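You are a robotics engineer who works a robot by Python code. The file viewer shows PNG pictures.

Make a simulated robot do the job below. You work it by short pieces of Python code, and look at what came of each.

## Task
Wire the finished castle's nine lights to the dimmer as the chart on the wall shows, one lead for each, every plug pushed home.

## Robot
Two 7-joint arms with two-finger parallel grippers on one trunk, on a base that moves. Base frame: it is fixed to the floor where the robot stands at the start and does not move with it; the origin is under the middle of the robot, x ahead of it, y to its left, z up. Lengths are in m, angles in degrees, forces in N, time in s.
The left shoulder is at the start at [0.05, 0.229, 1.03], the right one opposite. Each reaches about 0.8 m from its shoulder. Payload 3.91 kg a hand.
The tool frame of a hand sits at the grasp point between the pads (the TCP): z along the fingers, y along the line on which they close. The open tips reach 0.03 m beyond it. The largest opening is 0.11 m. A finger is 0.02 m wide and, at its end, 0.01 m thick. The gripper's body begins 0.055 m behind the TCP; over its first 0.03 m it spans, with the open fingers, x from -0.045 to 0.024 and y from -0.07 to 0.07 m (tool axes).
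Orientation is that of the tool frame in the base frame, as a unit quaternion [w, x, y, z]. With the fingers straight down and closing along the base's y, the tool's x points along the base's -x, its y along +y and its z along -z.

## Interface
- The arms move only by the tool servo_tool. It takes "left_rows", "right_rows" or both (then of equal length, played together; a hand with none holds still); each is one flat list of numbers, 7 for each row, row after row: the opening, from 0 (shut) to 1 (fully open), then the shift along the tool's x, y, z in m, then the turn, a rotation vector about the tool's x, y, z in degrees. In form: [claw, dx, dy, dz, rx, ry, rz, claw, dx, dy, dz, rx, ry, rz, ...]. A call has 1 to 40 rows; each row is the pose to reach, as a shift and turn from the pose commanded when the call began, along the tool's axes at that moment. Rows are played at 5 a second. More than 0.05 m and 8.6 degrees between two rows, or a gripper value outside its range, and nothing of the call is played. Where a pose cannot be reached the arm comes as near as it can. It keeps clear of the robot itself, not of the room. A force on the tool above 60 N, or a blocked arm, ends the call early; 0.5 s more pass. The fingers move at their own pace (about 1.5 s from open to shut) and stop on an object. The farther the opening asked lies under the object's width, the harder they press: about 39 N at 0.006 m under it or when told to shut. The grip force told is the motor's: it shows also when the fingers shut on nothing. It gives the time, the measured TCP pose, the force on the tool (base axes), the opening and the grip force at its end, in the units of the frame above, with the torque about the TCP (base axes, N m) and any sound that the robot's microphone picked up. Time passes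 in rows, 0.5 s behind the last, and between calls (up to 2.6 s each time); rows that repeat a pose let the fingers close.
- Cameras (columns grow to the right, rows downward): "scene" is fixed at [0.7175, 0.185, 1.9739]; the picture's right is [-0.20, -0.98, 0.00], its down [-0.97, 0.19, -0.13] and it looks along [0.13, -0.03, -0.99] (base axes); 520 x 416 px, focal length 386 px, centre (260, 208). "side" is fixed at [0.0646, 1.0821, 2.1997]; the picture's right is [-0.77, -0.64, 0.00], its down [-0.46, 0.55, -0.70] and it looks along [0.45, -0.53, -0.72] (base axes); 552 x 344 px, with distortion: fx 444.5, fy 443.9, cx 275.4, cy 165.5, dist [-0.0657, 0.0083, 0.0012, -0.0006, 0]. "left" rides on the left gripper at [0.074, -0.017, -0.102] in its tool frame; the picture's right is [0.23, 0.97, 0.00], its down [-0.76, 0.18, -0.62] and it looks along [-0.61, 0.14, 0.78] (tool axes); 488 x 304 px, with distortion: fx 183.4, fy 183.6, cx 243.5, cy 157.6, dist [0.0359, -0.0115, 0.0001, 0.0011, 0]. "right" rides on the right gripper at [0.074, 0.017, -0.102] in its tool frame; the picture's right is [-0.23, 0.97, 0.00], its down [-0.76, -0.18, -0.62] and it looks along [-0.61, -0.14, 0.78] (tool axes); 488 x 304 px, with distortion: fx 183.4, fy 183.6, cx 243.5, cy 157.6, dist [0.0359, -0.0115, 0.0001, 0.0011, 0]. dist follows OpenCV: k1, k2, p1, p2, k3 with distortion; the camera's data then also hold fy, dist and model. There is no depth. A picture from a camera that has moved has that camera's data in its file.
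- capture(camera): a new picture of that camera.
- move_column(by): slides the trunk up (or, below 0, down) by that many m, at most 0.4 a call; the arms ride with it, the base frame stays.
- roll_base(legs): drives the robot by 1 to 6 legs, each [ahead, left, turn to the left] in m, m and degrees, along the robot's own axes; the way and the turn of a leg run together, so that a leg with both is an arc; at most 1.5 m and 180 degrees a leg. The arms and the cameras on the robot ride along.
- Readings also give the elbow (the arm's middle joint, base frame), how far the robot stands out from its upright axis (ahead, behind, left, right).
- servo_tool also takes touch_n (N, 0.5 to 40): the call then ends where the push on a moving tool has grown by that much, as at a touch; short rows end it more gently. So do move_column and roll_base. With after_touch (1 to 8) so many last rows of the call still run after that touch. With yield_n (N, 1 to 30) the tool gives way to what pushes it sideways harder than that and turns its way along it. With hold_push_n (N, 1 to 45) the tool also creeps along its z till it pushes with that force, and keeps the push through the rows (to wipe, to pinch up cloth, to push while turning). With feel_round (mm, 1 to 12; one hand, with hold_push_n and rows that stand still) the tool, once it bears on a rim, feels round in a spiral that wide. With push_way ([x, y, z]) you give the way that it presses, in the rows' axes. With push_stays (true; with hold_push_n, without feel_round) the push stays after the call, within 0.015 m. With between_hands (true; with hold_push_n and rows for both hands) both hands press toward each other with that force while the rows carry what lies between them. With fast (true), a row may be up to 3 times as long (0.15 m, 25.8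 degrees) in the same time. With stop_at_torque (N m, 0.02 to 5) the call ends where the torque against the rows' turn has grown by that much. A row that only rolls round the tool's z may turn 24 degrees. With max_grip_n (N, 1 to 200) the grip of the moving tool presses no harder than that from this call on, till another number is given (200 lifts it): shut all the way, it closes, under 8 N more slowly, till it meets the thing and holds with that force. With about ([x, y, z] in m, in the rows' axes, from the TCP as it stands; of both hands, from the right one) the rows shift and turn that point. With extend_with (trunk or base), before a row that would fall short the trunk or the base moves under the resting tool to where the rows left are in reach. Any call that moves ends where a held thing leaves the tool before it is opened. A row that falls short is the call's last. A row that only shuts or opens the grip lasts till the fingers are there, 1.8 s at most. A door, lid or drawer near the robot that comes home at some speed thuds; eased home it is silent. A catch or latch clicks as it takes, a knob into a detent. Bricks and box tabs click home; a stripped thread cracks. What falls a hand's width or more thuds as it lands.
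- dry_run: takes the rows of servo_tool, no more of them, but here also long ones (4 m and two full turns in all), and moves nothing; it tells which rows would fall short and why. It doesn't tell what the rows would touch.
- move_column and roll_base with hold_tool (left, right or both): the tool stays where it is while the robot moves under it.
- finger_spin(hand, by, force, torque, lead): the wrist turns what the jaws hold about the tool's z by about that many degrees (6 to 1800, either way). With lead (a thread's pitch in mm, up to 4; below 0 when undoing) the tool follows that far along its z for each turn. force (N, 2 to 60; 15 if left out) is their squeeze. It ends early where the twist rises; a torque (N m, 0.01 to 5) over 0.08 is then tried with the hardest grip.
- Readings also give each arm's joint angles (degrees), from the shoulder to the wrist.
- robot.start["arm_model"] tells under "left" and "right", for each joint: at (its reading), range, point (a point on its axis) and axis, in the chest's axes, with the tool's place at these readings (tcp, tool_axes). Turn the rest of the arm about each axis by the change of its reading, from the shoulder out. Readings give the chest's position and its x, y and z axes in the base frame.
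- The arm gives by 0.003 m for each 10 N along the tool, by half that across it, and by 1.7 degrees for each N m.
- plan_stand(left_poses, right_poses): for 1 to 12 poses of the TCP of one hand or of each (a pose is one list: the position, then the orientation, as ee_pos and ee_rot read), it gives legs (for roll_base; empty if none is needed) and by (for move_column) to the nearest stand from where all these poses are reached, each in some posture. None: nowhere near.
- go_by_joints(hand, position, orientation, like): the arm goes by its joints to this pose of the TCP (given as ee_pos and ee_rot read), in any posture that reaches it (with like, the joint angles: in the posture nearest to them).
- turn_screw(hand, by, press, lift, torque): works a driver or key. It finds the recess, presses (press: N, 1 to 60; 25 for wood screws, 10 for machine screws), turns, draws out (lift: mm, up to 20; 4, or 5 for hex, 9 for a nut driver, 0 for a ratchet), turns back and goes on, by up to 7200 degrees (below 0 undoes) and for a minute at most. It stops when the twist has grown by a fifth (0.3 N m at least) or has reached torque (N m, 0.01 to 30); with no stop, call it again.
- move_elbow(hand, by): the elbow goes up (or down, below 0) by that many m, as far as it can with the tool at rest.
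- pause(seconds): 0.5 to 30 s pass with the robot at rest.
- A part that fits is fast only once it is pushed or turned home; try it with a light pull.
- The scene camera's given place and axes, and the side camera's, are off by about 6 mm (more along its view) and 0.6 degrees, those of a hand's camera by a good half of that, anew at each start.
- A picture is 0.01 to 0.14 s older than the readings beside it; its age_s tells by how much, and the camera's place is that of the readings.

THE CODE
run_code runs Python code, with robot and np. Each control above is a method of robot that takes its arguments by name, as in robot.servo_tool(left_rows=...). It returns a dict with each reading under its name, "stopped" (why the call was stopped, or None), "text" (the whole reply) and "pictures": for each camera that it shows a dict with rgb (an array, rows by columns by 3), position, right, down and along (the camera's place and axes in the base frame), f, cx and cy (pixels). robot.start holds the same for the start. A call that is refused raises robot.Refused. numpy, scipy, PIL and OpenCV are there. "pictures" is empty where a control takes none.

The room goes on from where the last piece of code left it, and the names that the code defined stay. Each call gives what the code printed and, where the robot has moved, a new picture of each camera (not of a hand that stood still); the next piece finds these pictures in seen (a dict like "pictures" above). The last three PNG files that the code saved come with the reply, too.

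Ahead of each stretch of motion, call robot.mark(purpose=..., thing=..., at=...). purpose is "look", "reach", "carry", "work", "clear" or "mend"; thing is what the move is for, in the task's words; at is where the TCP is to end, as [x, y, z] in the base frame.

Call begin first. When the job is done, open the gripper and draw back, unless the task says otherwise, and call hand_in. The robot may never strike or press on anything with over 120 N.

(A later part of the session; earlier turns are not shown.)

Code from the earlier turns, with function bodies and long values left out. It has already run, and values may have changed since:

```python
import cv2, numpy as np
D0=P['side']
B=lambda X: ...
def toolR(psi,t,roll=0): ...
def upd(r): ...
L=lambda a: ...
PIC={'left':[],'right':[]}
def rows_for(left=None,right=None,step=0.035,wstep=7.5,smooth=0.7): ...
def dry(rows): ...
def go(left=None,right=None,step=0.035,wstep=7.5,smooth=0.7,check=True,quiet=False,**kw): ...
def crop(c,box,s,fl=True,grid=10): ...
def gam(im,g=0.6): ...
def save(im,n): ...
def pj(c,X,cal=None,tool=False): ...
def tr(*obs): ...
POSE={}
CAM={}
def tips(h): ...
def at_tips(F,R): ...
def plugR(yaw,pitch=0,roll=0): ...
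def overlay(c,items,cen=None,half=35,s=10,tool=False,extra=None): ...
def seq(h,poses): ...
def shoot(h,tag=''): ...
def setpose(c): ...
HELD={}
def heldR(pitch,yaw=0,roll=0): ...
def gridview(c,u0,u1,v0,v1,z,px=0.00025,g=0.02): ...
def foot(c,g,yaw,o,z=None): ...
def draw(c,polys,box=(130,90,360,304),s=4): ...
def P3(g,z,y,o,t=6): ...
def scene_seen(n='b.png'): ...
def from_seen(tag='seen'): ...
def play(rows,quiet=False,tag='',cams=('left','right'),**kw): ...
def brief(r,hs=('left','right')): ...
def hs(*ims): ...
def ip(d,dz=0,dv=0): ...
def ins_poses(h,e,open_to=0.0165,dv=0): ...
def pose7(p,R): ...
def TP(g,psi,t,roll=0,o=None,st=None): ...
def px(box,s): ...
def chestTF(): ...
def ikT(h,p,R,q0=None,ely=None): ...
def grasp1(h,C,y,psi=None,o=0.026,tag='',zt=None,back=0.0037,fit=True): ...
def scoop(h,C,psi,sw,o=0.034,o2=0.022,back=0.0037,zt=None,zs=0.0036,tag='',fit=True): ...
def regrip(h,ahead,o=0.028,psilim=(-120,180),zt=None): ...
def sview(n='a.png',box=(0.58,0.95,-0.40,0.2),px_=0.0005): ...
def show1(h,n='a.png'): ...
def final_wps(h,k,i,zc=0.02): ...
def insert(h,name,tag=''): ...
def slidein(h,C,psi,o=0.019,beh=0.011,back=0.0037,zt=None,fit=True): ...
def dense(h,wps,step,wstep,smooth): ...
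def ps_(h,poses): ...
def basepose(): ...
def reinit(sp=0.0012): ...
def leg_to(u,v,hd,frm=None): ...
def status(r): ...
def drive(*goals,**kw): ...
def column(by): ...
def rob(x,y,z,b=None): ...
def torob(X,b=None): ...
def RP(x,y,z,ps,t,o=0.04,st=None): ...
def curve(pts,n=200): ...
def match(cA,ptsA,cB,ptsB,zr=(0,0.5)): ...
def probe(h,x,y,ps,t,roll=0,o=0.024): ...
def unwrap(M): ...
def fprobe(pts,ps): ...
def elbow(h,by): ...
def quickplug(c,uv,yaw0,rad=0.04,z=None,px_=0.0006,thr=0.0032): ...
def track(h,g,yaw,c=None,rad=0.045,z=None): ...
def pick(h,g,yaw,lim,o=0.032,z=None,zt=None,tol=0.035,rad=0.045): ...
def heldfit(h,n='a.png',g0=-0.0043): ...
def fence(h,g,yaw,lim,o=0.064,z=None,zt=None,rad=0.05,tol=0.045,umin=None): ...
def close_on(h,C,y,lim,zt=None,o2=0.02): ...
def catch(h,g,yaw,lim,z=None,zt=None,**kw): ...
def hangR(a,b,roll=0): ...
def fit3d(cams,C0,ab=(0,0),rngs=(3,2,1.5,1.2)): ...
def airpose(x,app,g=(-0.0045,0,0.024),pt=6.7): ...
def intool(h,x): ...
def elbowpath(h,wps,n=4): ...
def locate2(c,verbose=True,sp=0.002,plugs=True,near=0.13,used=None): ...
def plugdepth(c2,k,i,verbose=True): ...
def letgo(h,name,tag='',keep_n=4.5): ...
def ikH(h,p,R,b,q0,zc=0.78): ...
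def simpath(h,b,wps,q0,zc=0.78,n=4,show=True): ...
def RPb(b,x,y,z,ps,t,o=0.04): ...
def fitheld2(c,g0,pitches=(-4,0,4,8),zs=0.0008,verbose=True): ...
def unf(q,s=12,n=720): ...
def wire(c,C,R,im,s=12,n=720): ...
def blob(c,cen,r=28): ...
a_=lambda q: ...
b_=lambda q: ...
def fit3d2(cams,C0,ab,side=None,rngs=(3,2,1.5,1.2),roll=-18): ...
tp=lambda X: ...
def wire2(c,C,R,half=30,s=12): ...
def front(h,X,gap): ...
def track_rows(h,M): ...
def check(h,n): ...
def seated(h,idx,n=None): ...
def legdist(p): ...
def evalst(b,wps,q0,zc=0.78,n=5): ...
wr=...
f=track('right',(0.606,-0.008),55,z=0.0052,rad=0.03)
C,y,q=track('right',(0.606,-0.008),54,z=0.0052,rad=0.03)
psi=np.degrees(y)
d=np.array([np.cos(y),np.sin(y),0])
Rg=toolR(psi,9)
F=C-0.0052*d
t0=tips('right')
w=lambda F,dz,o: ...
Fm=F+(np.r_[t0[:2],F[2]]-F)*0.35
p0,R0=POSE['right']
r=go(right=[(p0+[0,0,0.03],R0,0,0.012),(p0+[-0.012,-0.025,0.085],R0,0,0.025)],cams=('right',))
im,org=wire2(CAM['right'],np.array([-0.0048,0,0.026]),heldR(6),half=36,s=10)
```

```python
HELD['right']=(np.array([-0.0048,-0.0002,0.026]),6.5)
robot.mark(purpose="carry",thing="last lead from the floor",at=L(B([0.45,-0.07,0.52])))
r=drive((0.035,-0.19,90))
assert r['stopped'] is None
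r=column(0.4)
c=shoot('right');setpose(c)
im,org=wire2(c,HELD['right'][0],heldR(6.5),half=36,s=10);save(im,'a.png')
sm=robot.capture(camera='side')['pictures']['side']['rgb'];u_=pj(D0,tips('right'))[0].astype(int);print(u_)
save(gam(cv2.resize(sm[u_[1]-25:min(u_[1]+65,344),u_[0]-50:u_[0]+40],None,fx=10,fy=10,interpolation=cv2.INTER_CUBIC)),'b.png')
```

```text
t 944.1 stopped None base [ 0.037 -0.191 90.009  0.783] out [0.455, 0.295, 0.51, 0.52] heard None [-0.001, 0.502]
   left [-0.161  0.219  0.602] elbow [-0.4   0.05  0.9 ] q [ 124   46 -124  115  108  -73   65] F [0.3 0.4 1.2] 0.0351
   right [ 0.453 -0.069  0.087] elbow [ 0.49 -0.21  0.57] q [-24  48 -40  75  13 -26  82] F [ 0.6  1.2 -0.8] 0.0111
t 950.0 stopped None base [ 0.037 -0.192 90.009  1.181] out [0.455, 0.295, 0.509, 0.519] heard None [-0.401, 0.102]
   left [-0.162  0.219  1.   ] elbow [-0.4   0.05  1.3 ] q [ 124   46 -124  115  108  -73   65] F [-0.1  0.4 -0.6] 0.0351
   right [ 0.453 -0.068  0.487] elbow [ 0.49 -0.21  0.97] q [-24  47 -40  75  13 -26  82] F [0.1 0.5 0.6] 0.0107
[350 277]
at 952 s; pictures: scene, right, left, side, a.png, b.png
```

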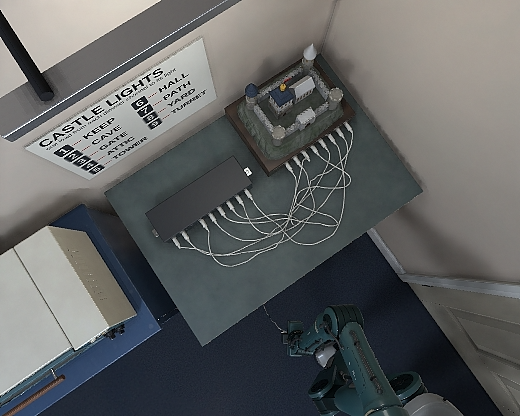

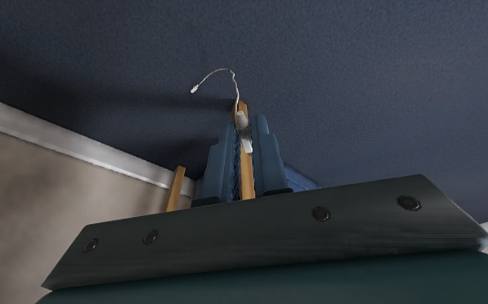

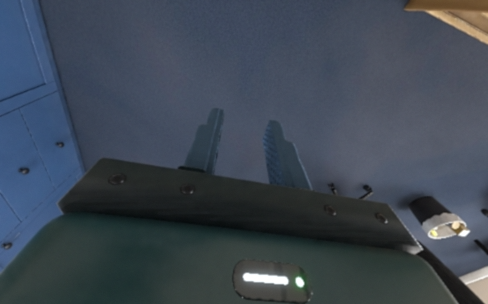

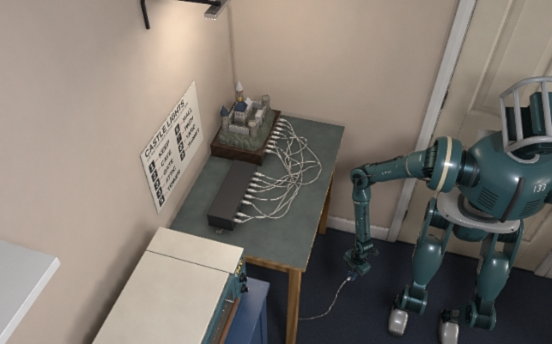

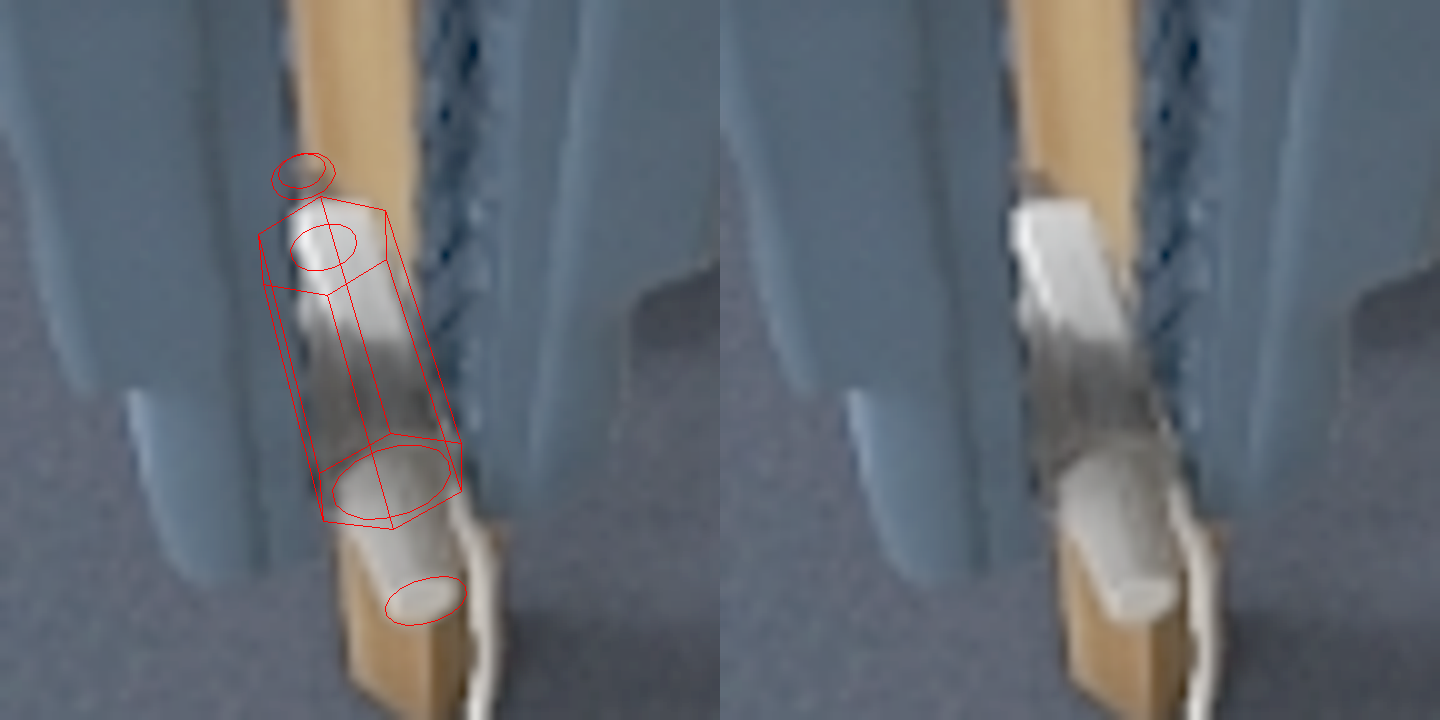

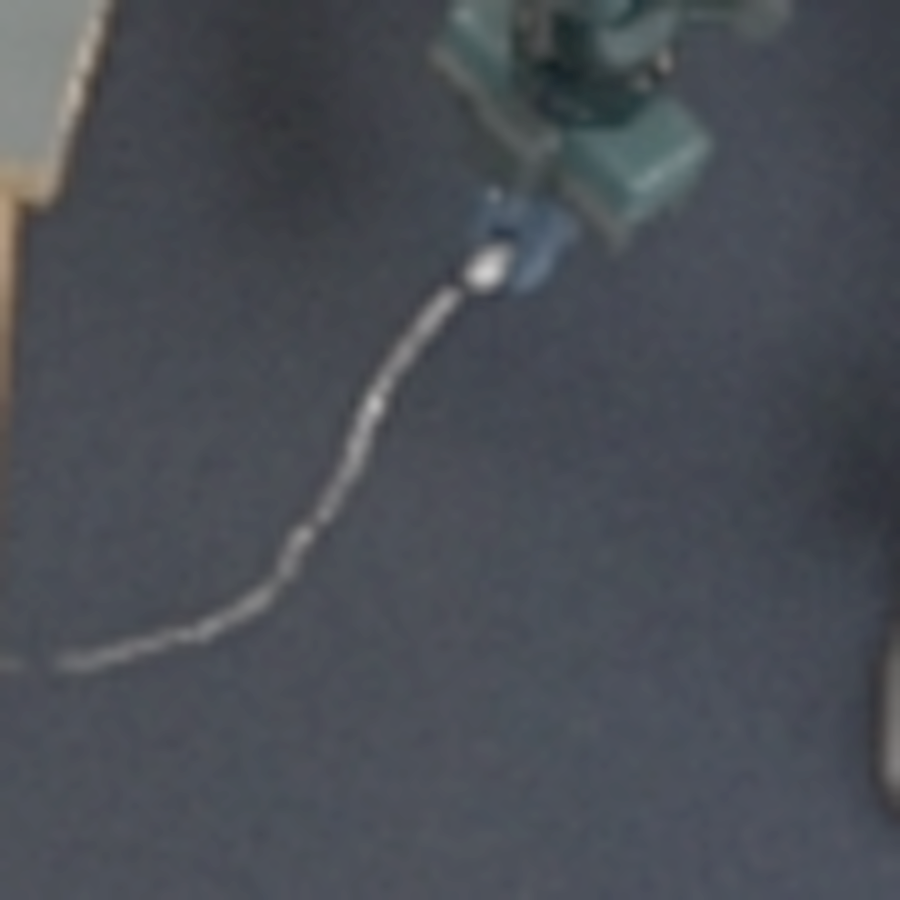

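```python
hd=basepose()[2]
wr=[RP(0.23,-0.40,0.57,5,14,0),RP(0.37,-0.33,0.71,30,27,0),RP(0.50,-0.22,0.95,35,50,0),RP(0.53,-0.10,1.28,32,75,0),RP(0.46,0,1.555,35,84,0)]
wl=[RP(0.42,0.19,0.96,60,-15,0.04),RP(0.42,0.13,0.945,105,-55,0.04),RP(0.415,0.075,0.935,118,-83,0.04)]
elbowpath('right',wr);print();elbowpath('left',wl);rows=rows_for(left=wl,right=wr,step=0.037);print(len(rows['right']));t=dry(rows);print(t)
if 'every row is in reach' in t:
    robot.mark(purpose="carry",thing="last lead from the floor",at=L(B(wr[-1][0])))
    r=play(rows);status(r)
    im,org=wire2(CAM['right'],HELD['right'][0],heldR(6.5),half=36,s=10);save(im,'a.png')
```

```text
[-18  57 -47  85  15 -27  70] 0.0 [ 0.52 -0.18  1.  ] r 0.48
[ -8  65 -56  92  22 -26  51] 0.0 [ 0.54 -0.15  1.03] r 0.50
[  2  71 -58 103  30 -28  38] 0.0 [ 0.55 -0.13  1.06] r 0.52
[ 14  74 -60 108  47 -30  16] 0.0 [ 0.56 -0.11  1.08] r 0.53
[ 23  76 -53 119  53 -35  16] 0.0 [ 0.56 -0.09  1.1 ] r 0.53
[ 36  69 -46 121  61 -43  14] 0.0 [ 0.55 -0.06  1.09] r 0.53
[ 53  60 -39 127  59 -57  27] 0.0 [0.53 0.   1.09] r 0.53
[ 76  42 -39 120  55 -70  36] 0.0 [0.47 0.09 1.14] r 0.52
[ 97  29 -39 109  59 -80  39] 0.0 [0.4  0.13 1.23] r 0.48
[117  15 -39  87  60 -83  36] 0.0 [0.33 0.12 1.33] r 0.43

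[ 121   45 -126  109  114  -70   84] 0.0 [-0.4   0.06  1.29] r 0.50
[ 118   47 -128  106  120  -65  104] 0.0 [-0.41  0.06  1.27] r 0.51
[ 112   58 -127  111  127  -47  112] 0.0 [-0.45  0.03  1.24] r 0.54
[ 100   67 -124  118  137  -23  113] 0.0 [-0.47 -0.    1.19] r 0.54
[ 68  69 -99 120 153 -12  90] 0.0 [-0.47 -0.02  1.13] r 0.54
[ 22  61 -57 119 162 -10  67] 0.0 [-0.45 -0.07  1.03] r 0.50
38
every row is in reach
t=964.1 stopped=None
 left tips=[-0.0383  0.2228  0.9346] rd-est=[-0.2 -0.5 -0.1] F=[ 0.1 -0.2  0.7] open=0.0398 grip=0.1 elbow=[-0.45 -0.07  1.03] q=[ 19  60 -53 119 152 -10  76]
 right tips=[0.0349 0.2685 1.5537] rd-est=[-0.1  0.1 -0.2] F=[-1.3 -0.2 -0.2] open=0.0107 grip=39.2 elbow=[0.33 0.12 1.33] q=[117  15 -39  87  59 -83  36]
 {'stops so far': '1, the hardest at 88 N'}
t 964.1 stopped None base [ 0.037 -0.192 90.009  1.18 ] out [0.469, 0.295, 0.56, 0.366] heard None [-0.401, 0.102]
   left [-0.038  0.223  0.935] elbow [-0.45 -0.07  1.03] q [ 19  60 -53 119 152 -10  76] F [ 0.1 -0.2  0.7] 0.0398
   right [0.035 0.268 1.554] elbow [0.33 0.12 1.33] q [117  15 -39  87  59 -83  36] F [-1.3 -0.2 -0.2] 0.0107
at 966 s; pictures: scene, right, left, side, a.png
```

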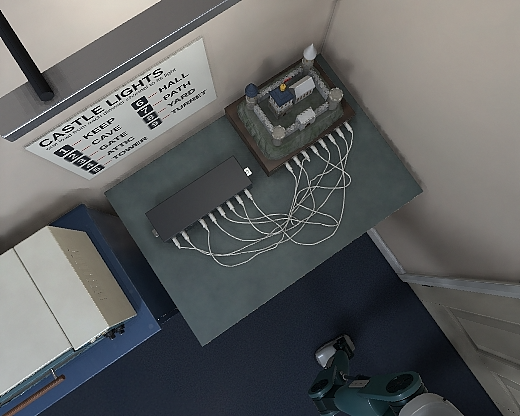

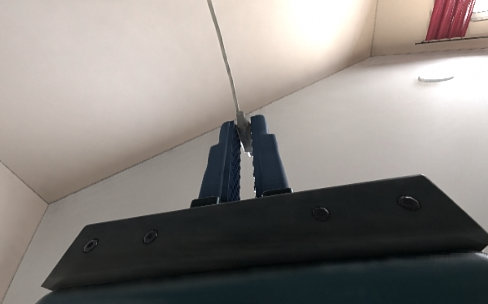

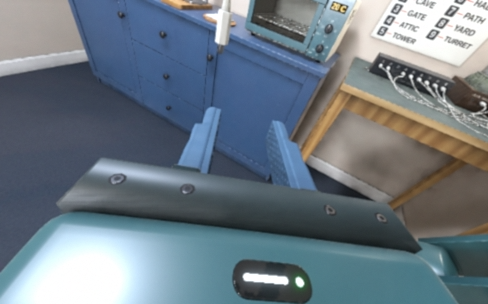

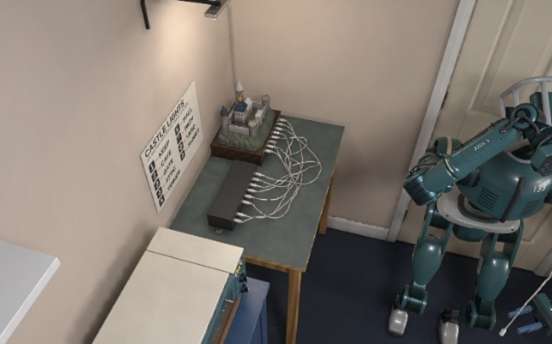

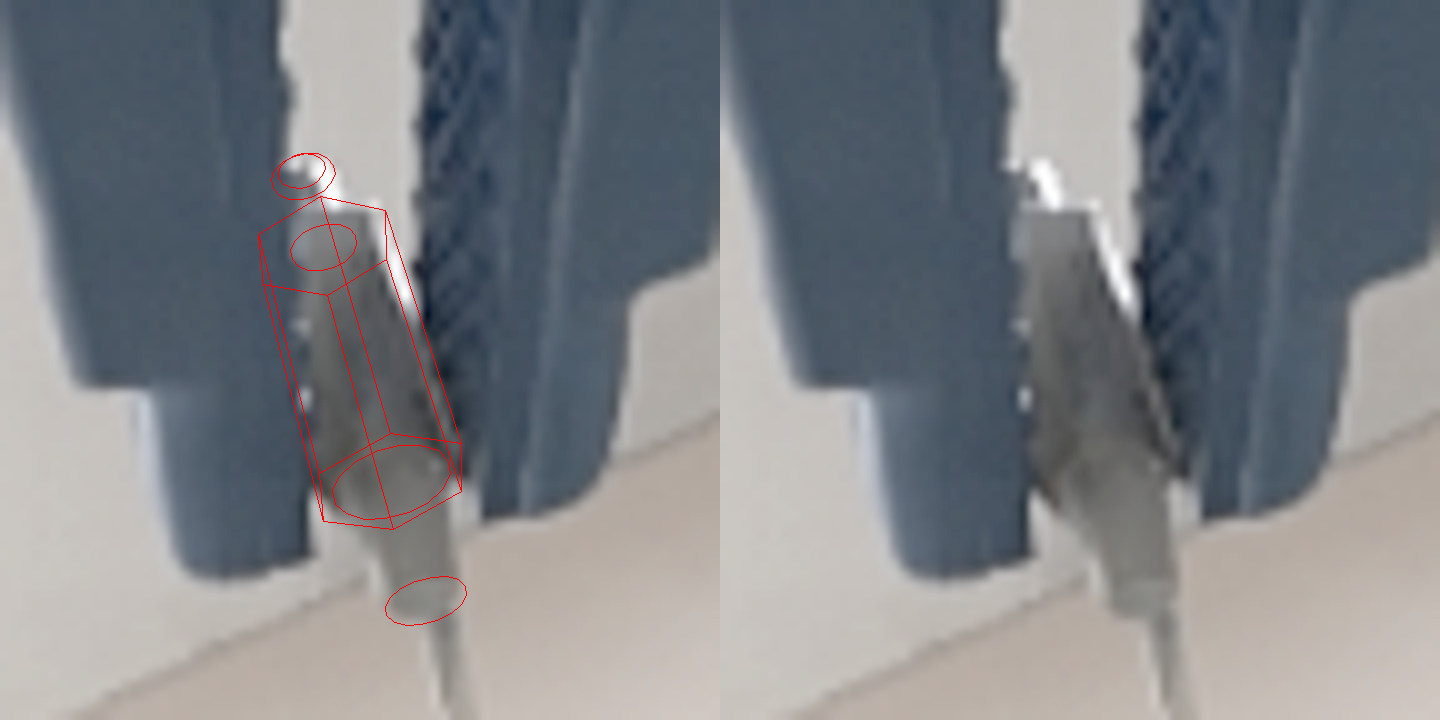

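```python
for _ in range(10):
    c=shoot('left');setpose(c)
cA=c;c0=PIC['left'][-2];print(np.abs(c0['rgb'][:110,190:290].astype(float)-cA['rgb'][:110,190:290]).max(),np.abs(PIC['left'][-3]['rgb'][:110,190:290].astype(float)-cA['rgb'][:110,190:290]).max())
save(np.hstack([crop(q,(190,0,290,110),5,False) for q in PIC['left'][-3:]]),'a.png')
S=[robot.capture(camera='side')['pictures']['side']['rgb'].astype(float) for _ in range(3)];sm=np.mean(S,0).astype(np.uint8);cS=D0|{'rgb':sm}
save(cv2.resize(sm[294:344,480:545],None,fx=14,fy=14,interpolation=cv2.INTER_CUBIC),'b.png')
```

```text
6.0 6.0
at 967 s; pictures: a.png, b.png
```

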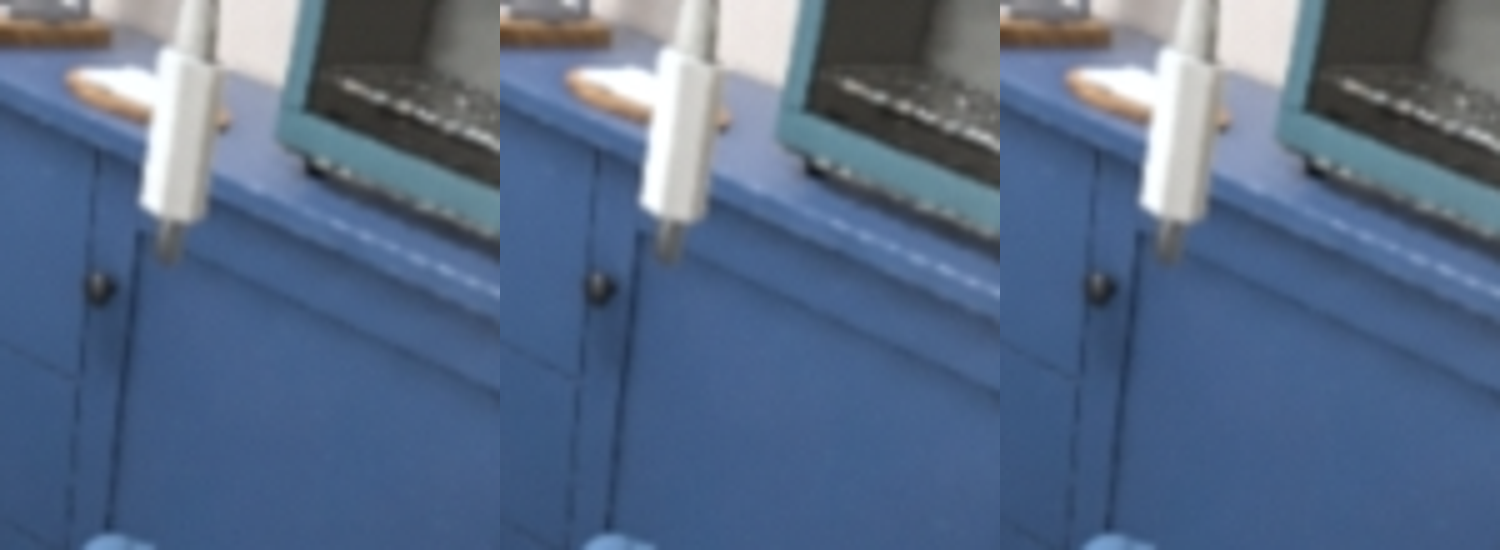

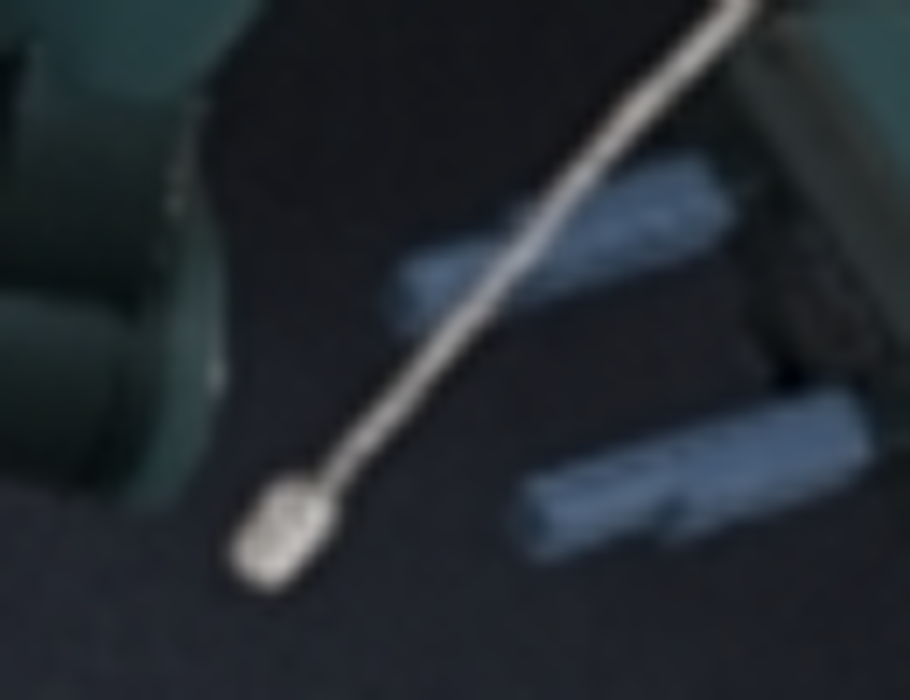

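```python
uS=np.array([480+283/14-.5,294+534/14-.5]);X,e=tr((cA,(225.7,26.9)),(cS,uS));print(X,e,torob(X))
x,n,e,sd=fit3d2([cA],X,(0,0),(cS,uS,0.25),roll=0);print(x,n,e,sd[:5],intool('left',x))
imA=overlay(cA,[(x[:3],hangR(*x[3:6]))],half=35,s=9);save(imA,'a.png')
APP=hd-62
if e<0.5 and abs(x[3])<10 and abs(x[4])<10:
    xs_=x.copy();xs_[3:5]*=0.5;pg,Rg=airpose(xs_,APP,g=(-0.0045,0,0.0232))
    robot.mark(purpose="reach",thing="free plug of the last lead",at=L(B(pg)))
    r=go(left=[(pg-Rg[:,2]*0.035,Rg,0.036)],step=0.02,cams=('left',));cB=CAM['left']
    for cams,sd_ in(([cB],(cS,uS,0.25)),([cA,cB],None),([cA,cB],(cS,uS,0.3))):
        x2,n,e,sd=fit3d2(cams,x[:3],x[3:5],sd_,roll=x[5]);print(x2,n,e,sd[:5],intool('left',x2))
    save(np.hstack([overlay(q,[(x2[:3],hangR(*x2[3:6]))],half=35,s=9) for q in(cA,cB)]),'a.png')
```

```text
[0.0207 0.2874 0.9792] [0.0007, 0.0007] [0.4792 0.0165 0.9792]
[ 0.0207  0.2893  0.9783  0.0059 -0.0926 58.717  -0.3731] [63] 0.23 [0.0007 0.0005 0.0003 7.0007 4.3217] (array([ 0.0537, -0.0309,  0.1073]), np.float64(7.093700684324411), np.float64(0.15332757407273773))
t=968.8 stopped=None
 left tips=[-0.0028  0.2757  0.9856] rd-est=[ 1.4 -1.  -0.6] F=[ 0.7  0.1 -0.1] open=0.0367 grip=0.2 elbow=[-0.44  0.    1.06] q=[ 46  56 -72 116 144  -4  96]
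 {'stops so far': '1, the hardest at 88 N'}
[  0.0222   0.2875   0.9802  19.4995  10.4837 117.7179   0.1454] [16] 0.34 [0.0006 0.0004 0.0005 3.6941 2.0334] (array([-0.0021,  0.0013,  0.058 ]), np.float64(28.590256723035342), np.float64(-0.07859977301278591))
[ 0.0205  0.2892  0.9777 20.1251 12.1663 59.9027 -0.4663] [74, 7] 0.24 [0.0007 0.0004 0.0004 1.9    1.2112] (array([-0.0046, -0.001 ,  0.0577]), np.float64(29.828012084086172), np.float64(-1.194645613973216))
[ 0.0206  0.2892  0.9777 19.6242 11.9102 60.1218 -0.4913] [75, 7] 0.24 [0.0005 0.0003 0.0003 1.9114 1.2057] (array([-0.0046, -0.0009,  0.0577]), np.float64(29.295797883854593), np.float64(-1.2265843739242726))
at 969 s; pictures: scene, left, side, a.png
```

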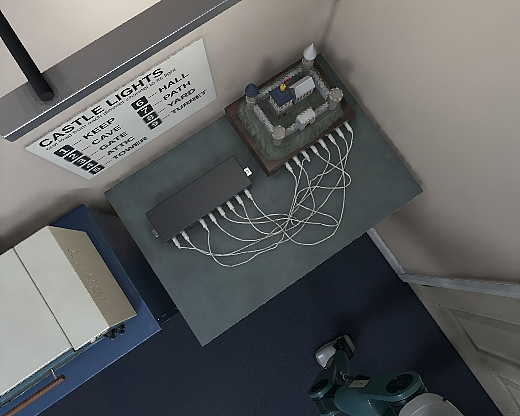

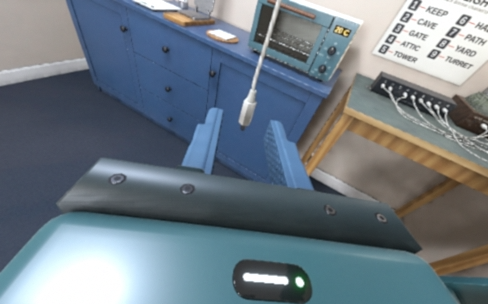

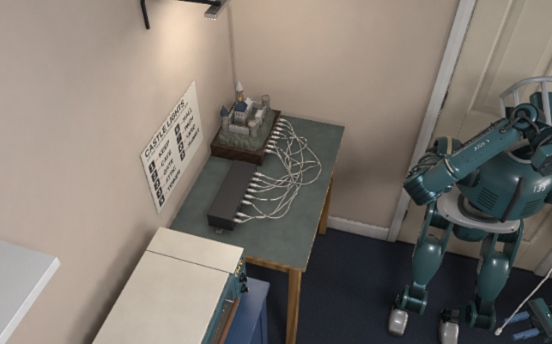

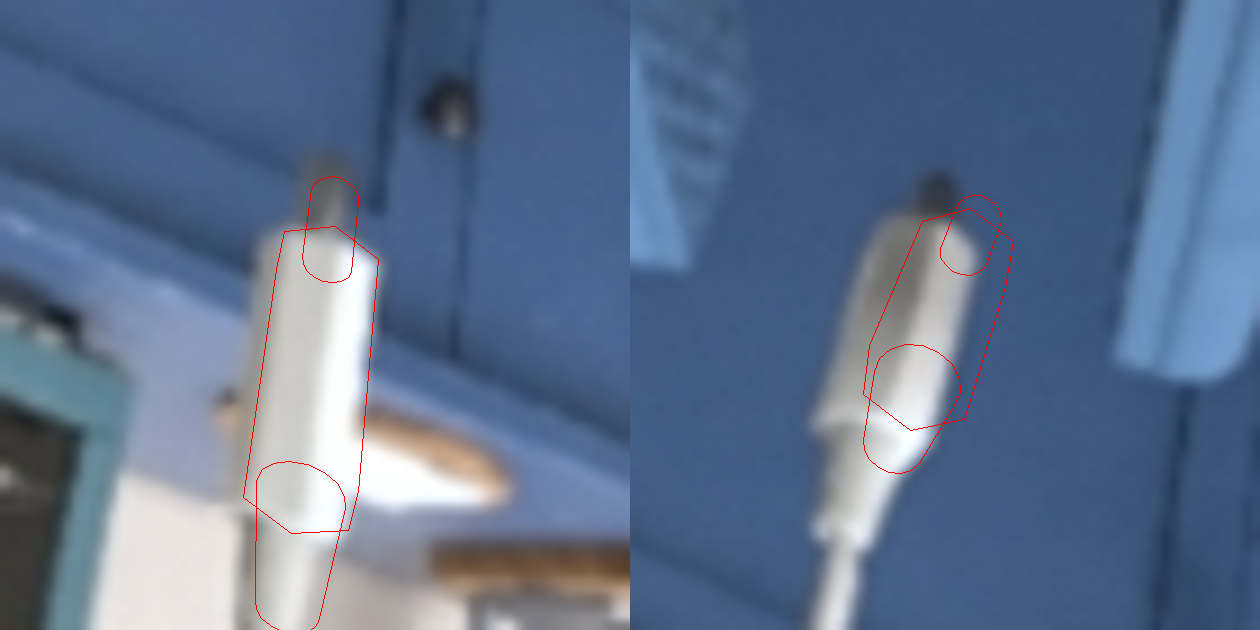

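```python
for _ in range(6):
    c=shoot('left');setpose(c);print(blob(c,(246,108),20)[0],end=' ')
cB=c
S=[robot.capture(camera='side')['pictures']['side']['rgb'].astype(float) for _ in range(3)];sm=np.mean(S,0).astype(np.uint8);cS=D0|{'rgb':sm}
im=cv2.resize(sm[294:344,480:545],None,fx=14,fy=14,interpolation=cv2.INTER_CUBIC)
tp=lambda X:tuple(np.round((pj(cS,X)[0]-[480,294]+.5)*14-.5).astype(int).tolist())
cv2.circle(im,tp(x[:3]),4,(255,0,0),-1);pL,RL=POSE['left']
for s_ in(1,-1):
    for xx in(-0.01,0.01):
        for yy in(0.018,0.028):cv2.circle(im,tp(pL+RL@[xx,s_*yy,0.03]),3,(255,255,0),-1)
save(im,'b.png');save(np.hstack([crop(q,(200,60,290,150),5,False) for q in PIC['left'][-3:]]),'a.png')
```

```text
[247.9091 103.7273] [247.85 103.5 ] [247.85 103.5 ] [247.85 103.5 ] [247.8  103.12] [247.6897 103.3103]
at 969 s; pictures: b.png, a.png
```

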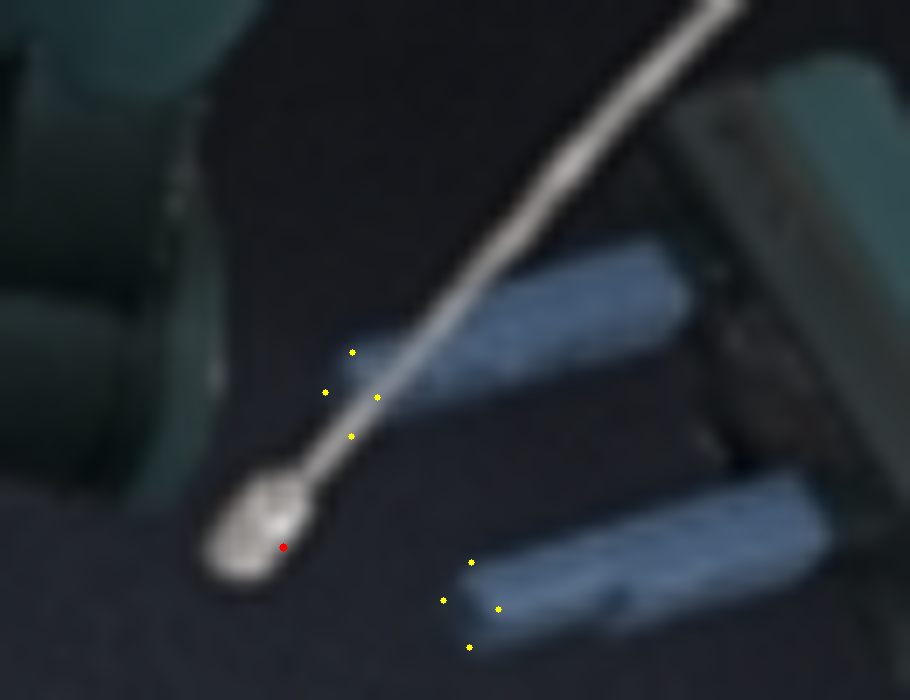

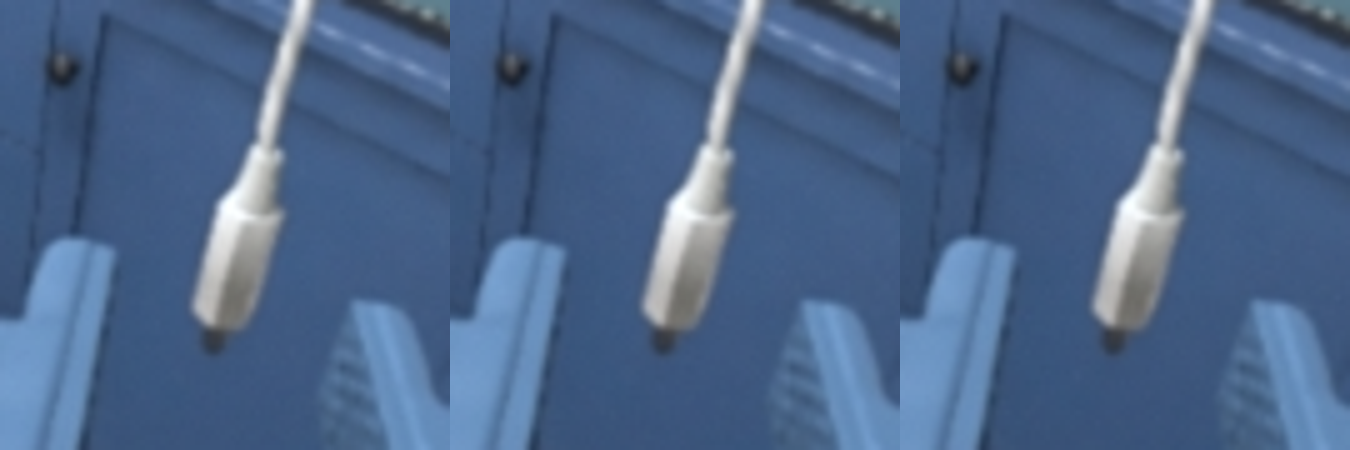

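```python
robot.mark(purpose="reach",thing="free plug of the last lead",at=L(B(pg)))
for s_ in(6,0.5,0.5):
    r=upd(robot.pause(seconds=s_));c=shoot('left');setpose(c);print(r.get('clock'),blob(c,(250,100),26))
cB=c
S=[robot.capture(camera='side')['pictures']['side']['rgb'].astype(float) for _ in range(3)];sm=np.mean(S,0).astype(np.uint8);cS=D0|{'rgb':sm}
im=cv2.resize(sm[294:344,480:545],None,fx=14,fy=14,interpolation=cv2.INTER_CUBIC)
cv2.circle(im,tp(x[:3]),4,(255,0,0),-1)
save(im,'b.png');save(np.hstack([crop(q,(200,50,300,150),5,False) for q in PIC['left'][-3:]]),'a.png')
```

```text
974.9 (array([250.16, 101.52]), np.float64(5.1))
975.4 (array([250.4286, 101.3929]), np.float64(5.1))
975.9 (array([250.0909, 102.7273]), np.float64(5.4))
at 976 s; pictures: scene, side, b.png, a.png
```

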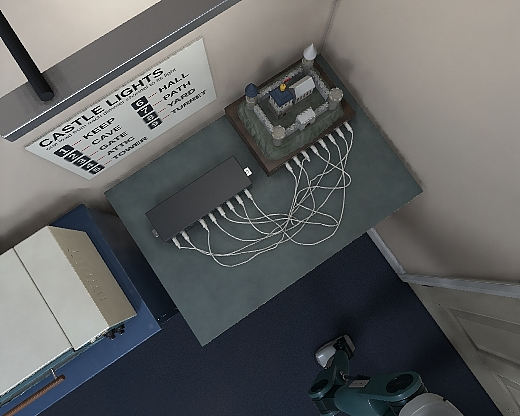

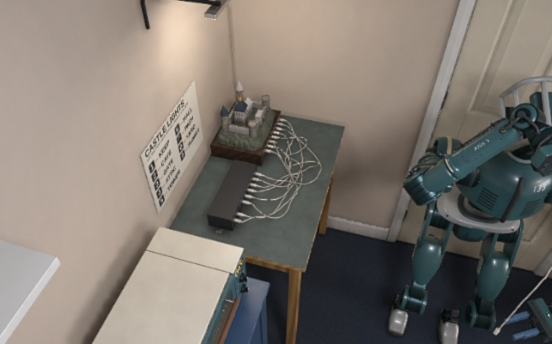

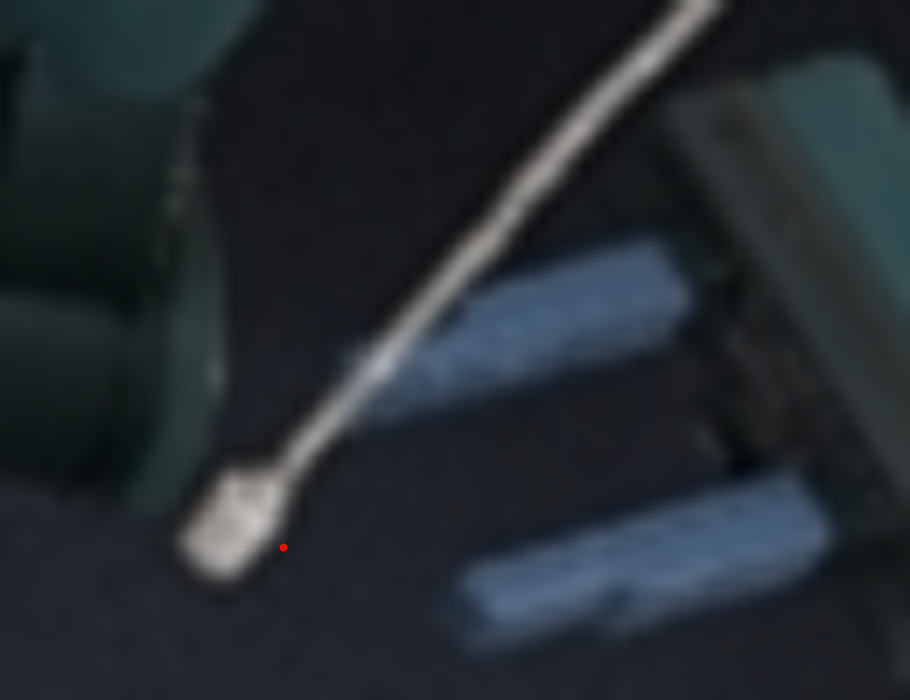

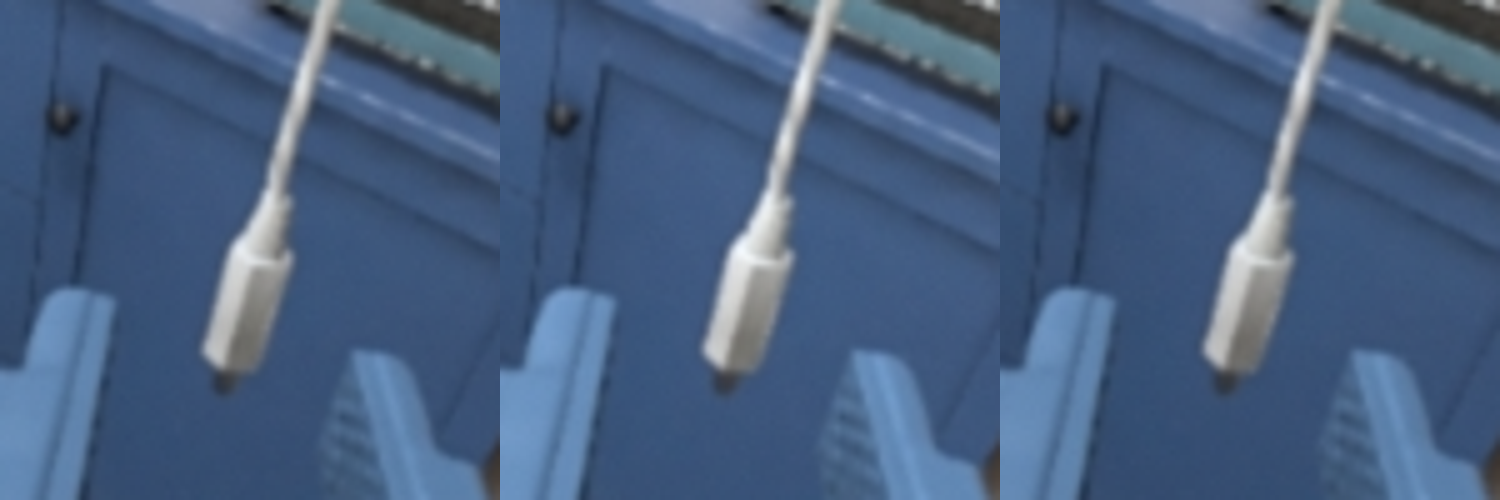

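```python
uS=np.array([480+235/14-.5,294+523/14-.5]);X,e=tr((cB,(200+248/5-.5,50+310/5-.5)),(cS,uS));print(X,e)
res=[fit3d2([cB],X,(0,0),(cS,uS,0.3),roll=r0,rngs=(2,1.5,1.2,1.0)) for r0 in(0,30)]
for x,n,e,sd in res:print(x,n,e,sd[:5],intool('left',x))
x=min(res,key=lambda q:q[2])[0];imA=overlay(cB,[(x[:3],hangR(*x[3:6]))],half=35,s=9);save(imA,'a.png')
if abs(x[3])<7 and abs(x[4])<7:
    xs_=x.copy();xs_[3:5]*=0.5;pg,Rg=airpose(xs_,APP,g=(-0.0045,0,0.0228))
    robot.mark(purpose="reach",thing="free plug of the last lead",at=L(B(pg)))
    r=go(left=[(pg,Rg,0.028)],step=0.012,cams=('left',));cC_=CAM['left']
    for cams,sd_ in(([cC_],(cS,uS,0.3)),([cB,cC_],None),([cB,cC_],(cS,uS,0.3))):
        x2,n,e,sd=fit3d2(cams,x[:3],x[3:5],sd_,roll=x[5]);print(x2,n,e,sd[:5],intool('left',x2))
    save(np.hstack([overlay(q,[(x2[:3],hangR(*x2[3:6]))],half=35,s=9) for q in(cB,cC_)]),'a.png')
    S=[robot.capture(camera='side')['pictures']['side']['rgb'].astype(float) for _ in range(2)];sm=np.mean(S,0).astype(np.uint8)
    im=cv2.resize(sm[294:344,480:545],None,fx=14,fy=14,interpolation=cv2.INTER_CUBIC);cv2.circle(im,tp(x2[:3]),4,(255,0,0),-1);pL,RL=POSE['left']
    for s_ in(1,-1):
        for xx in(-0.01,0.01):
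            for yy in(0.014,0.024):cv2.circle(im,tp(pL+RL@[xx,s_*yy,0.03]),3,(255,255,0),-1)
    save(im,'b.png')
```

```text
[0.0303 0.2864 0.9783] [0.0001, 0.0001]
[  0.0307   0.287    0.9786  -6.4663  -2.5512 -20.753   -0.0851] [72] 0.25 [0.0007 0.0003 0.0005 4.2125 1.6035] (array([-0.0028,  0.0058,  0.0655]), np.float64(-0.08993032085458703), np.float64(-1.02391832024562))
[ 0.0307  0.287   0.9786 -3.6099 -1.4725 31.5563  0.0006] [69] 0.21 [0.0007 0.0003 0.0005 3.7826 1.4502] (array([-0.0028,  0.0058,  0.0654]), np.float64(2.9319635182521777), np.float64(-0.6318115256137842))
t=977.6 stopped=None
 left tips=[0.0379 0.2907 0.9822] rd-est=[0.5 0.3 0.4] F=[-0.2 -0.1 -0.2] open=0.0322 grip=0.1 elbow=[-0.41  0.05  1.07] q=[ 58  49 -84 113 145   3  99]
 {'stops so far': '1, the hardest at 88 N'}
[ 0.0307  0.2869  0.9786 -5.1368 -1.4933 28.2315 -0.2766] [70] 0.33 [0.0006 0.0002 0.0005 2.7975 1.067 ] (array([-0.0048, -0.    ,  0.0226]), np.float64(3.203614172970768), np.float64(-0.7534191372795263))
[ 0.0316  0.2872  0.978  -5.0634 -1.7383 30.2978 -0.0725] [71, 68] 0.3 [0.0011 0.0004 0.0008 2.5633 0.9782] (array([-0.0053,  0.0001,  0.0236]), np.float64(3.1542627096212015), np.float64(-0.5032032595504657))
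[ 0.0309  0.287   0.9785 -3.4561 -1.2581 28.4248 -0.0734] [70, 71] 0.31 [0.0006 0.0002 0.0004 2.1646 0.8359] (array([-0.0049,  0.    ,  0.0228]), np.float64(4.796937116102983), np.float64(-0.17180455525247468))
at 978 s; pictures: scene, left, side, a.png, b.png
```

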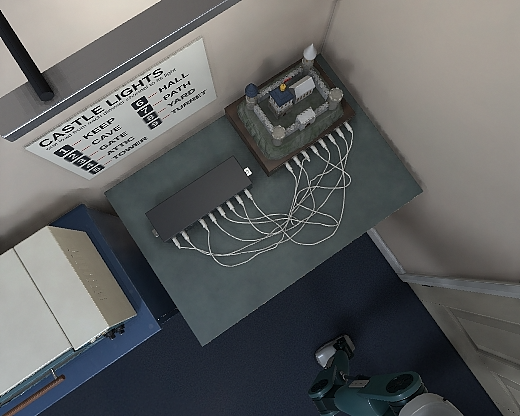

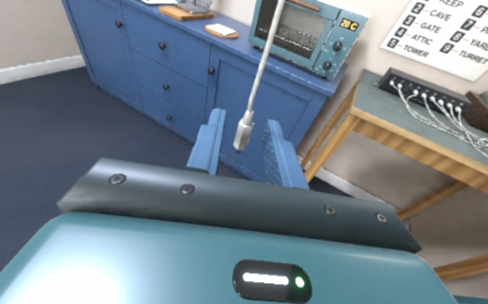

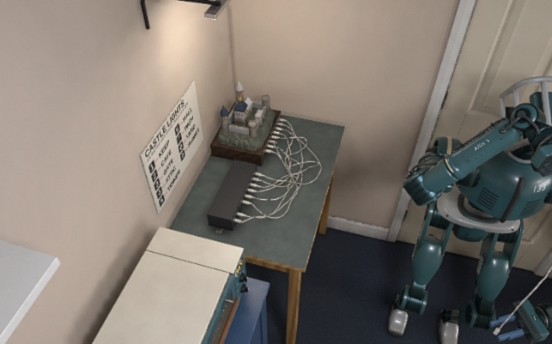

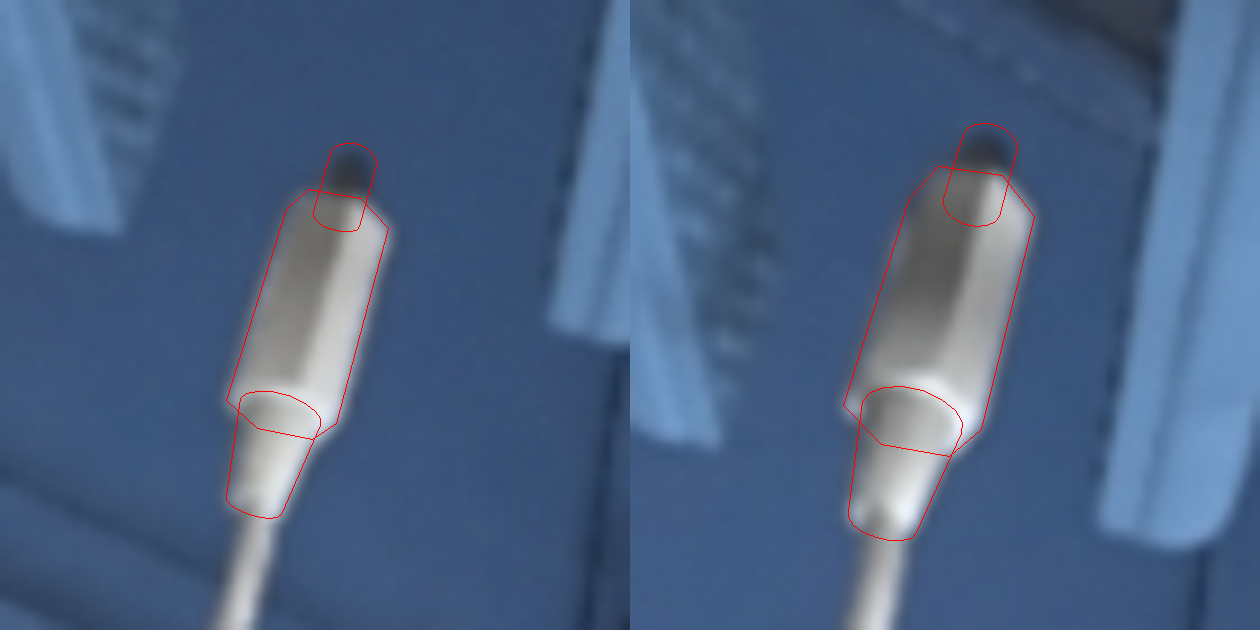

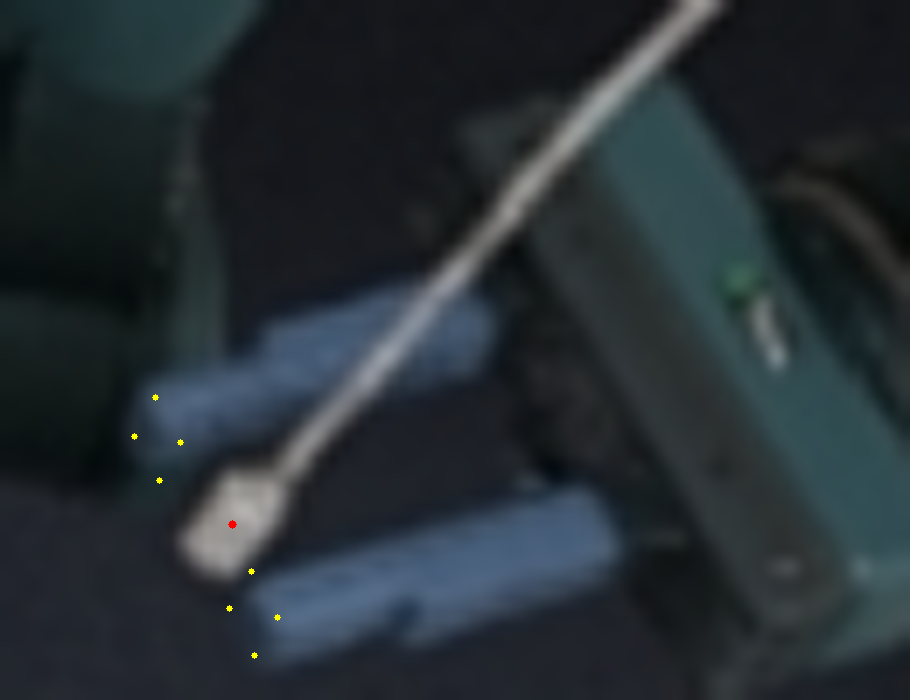

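```python
robot.mark(purpose="reach",thing="free plug of the last lead",at=L(B(POSE['left'][0])))
r=play({'left':np.array([[0,0,0,0,0,0,0]])},cams=('left',))
im,org=wire2(CAM['left'],np.array([-0.0049,0,0.0232]),heldR(4.5),half=36,s=10);save(im,'a.png')
```

```text
t=978.1 stopped=None
 left tips=[0.038  0.2907 0.9823] rd-est=[0.3 0.4 0.2] F=[ 0.3 -0.1  0. ] open=0.0101 grip=39.4 elbow=[-0.41  0.05  1.07] q=[ 58  49 -84 113 145   3  99]
 {'left_mean force': [-0.09, 0.08, -0.11], 'right_mean force': [0.2, 0.22, 0.15], 'stops so far': '1, the hardest at 88 N'}
at 978 s; pictures: scene, left, side, a.png
```

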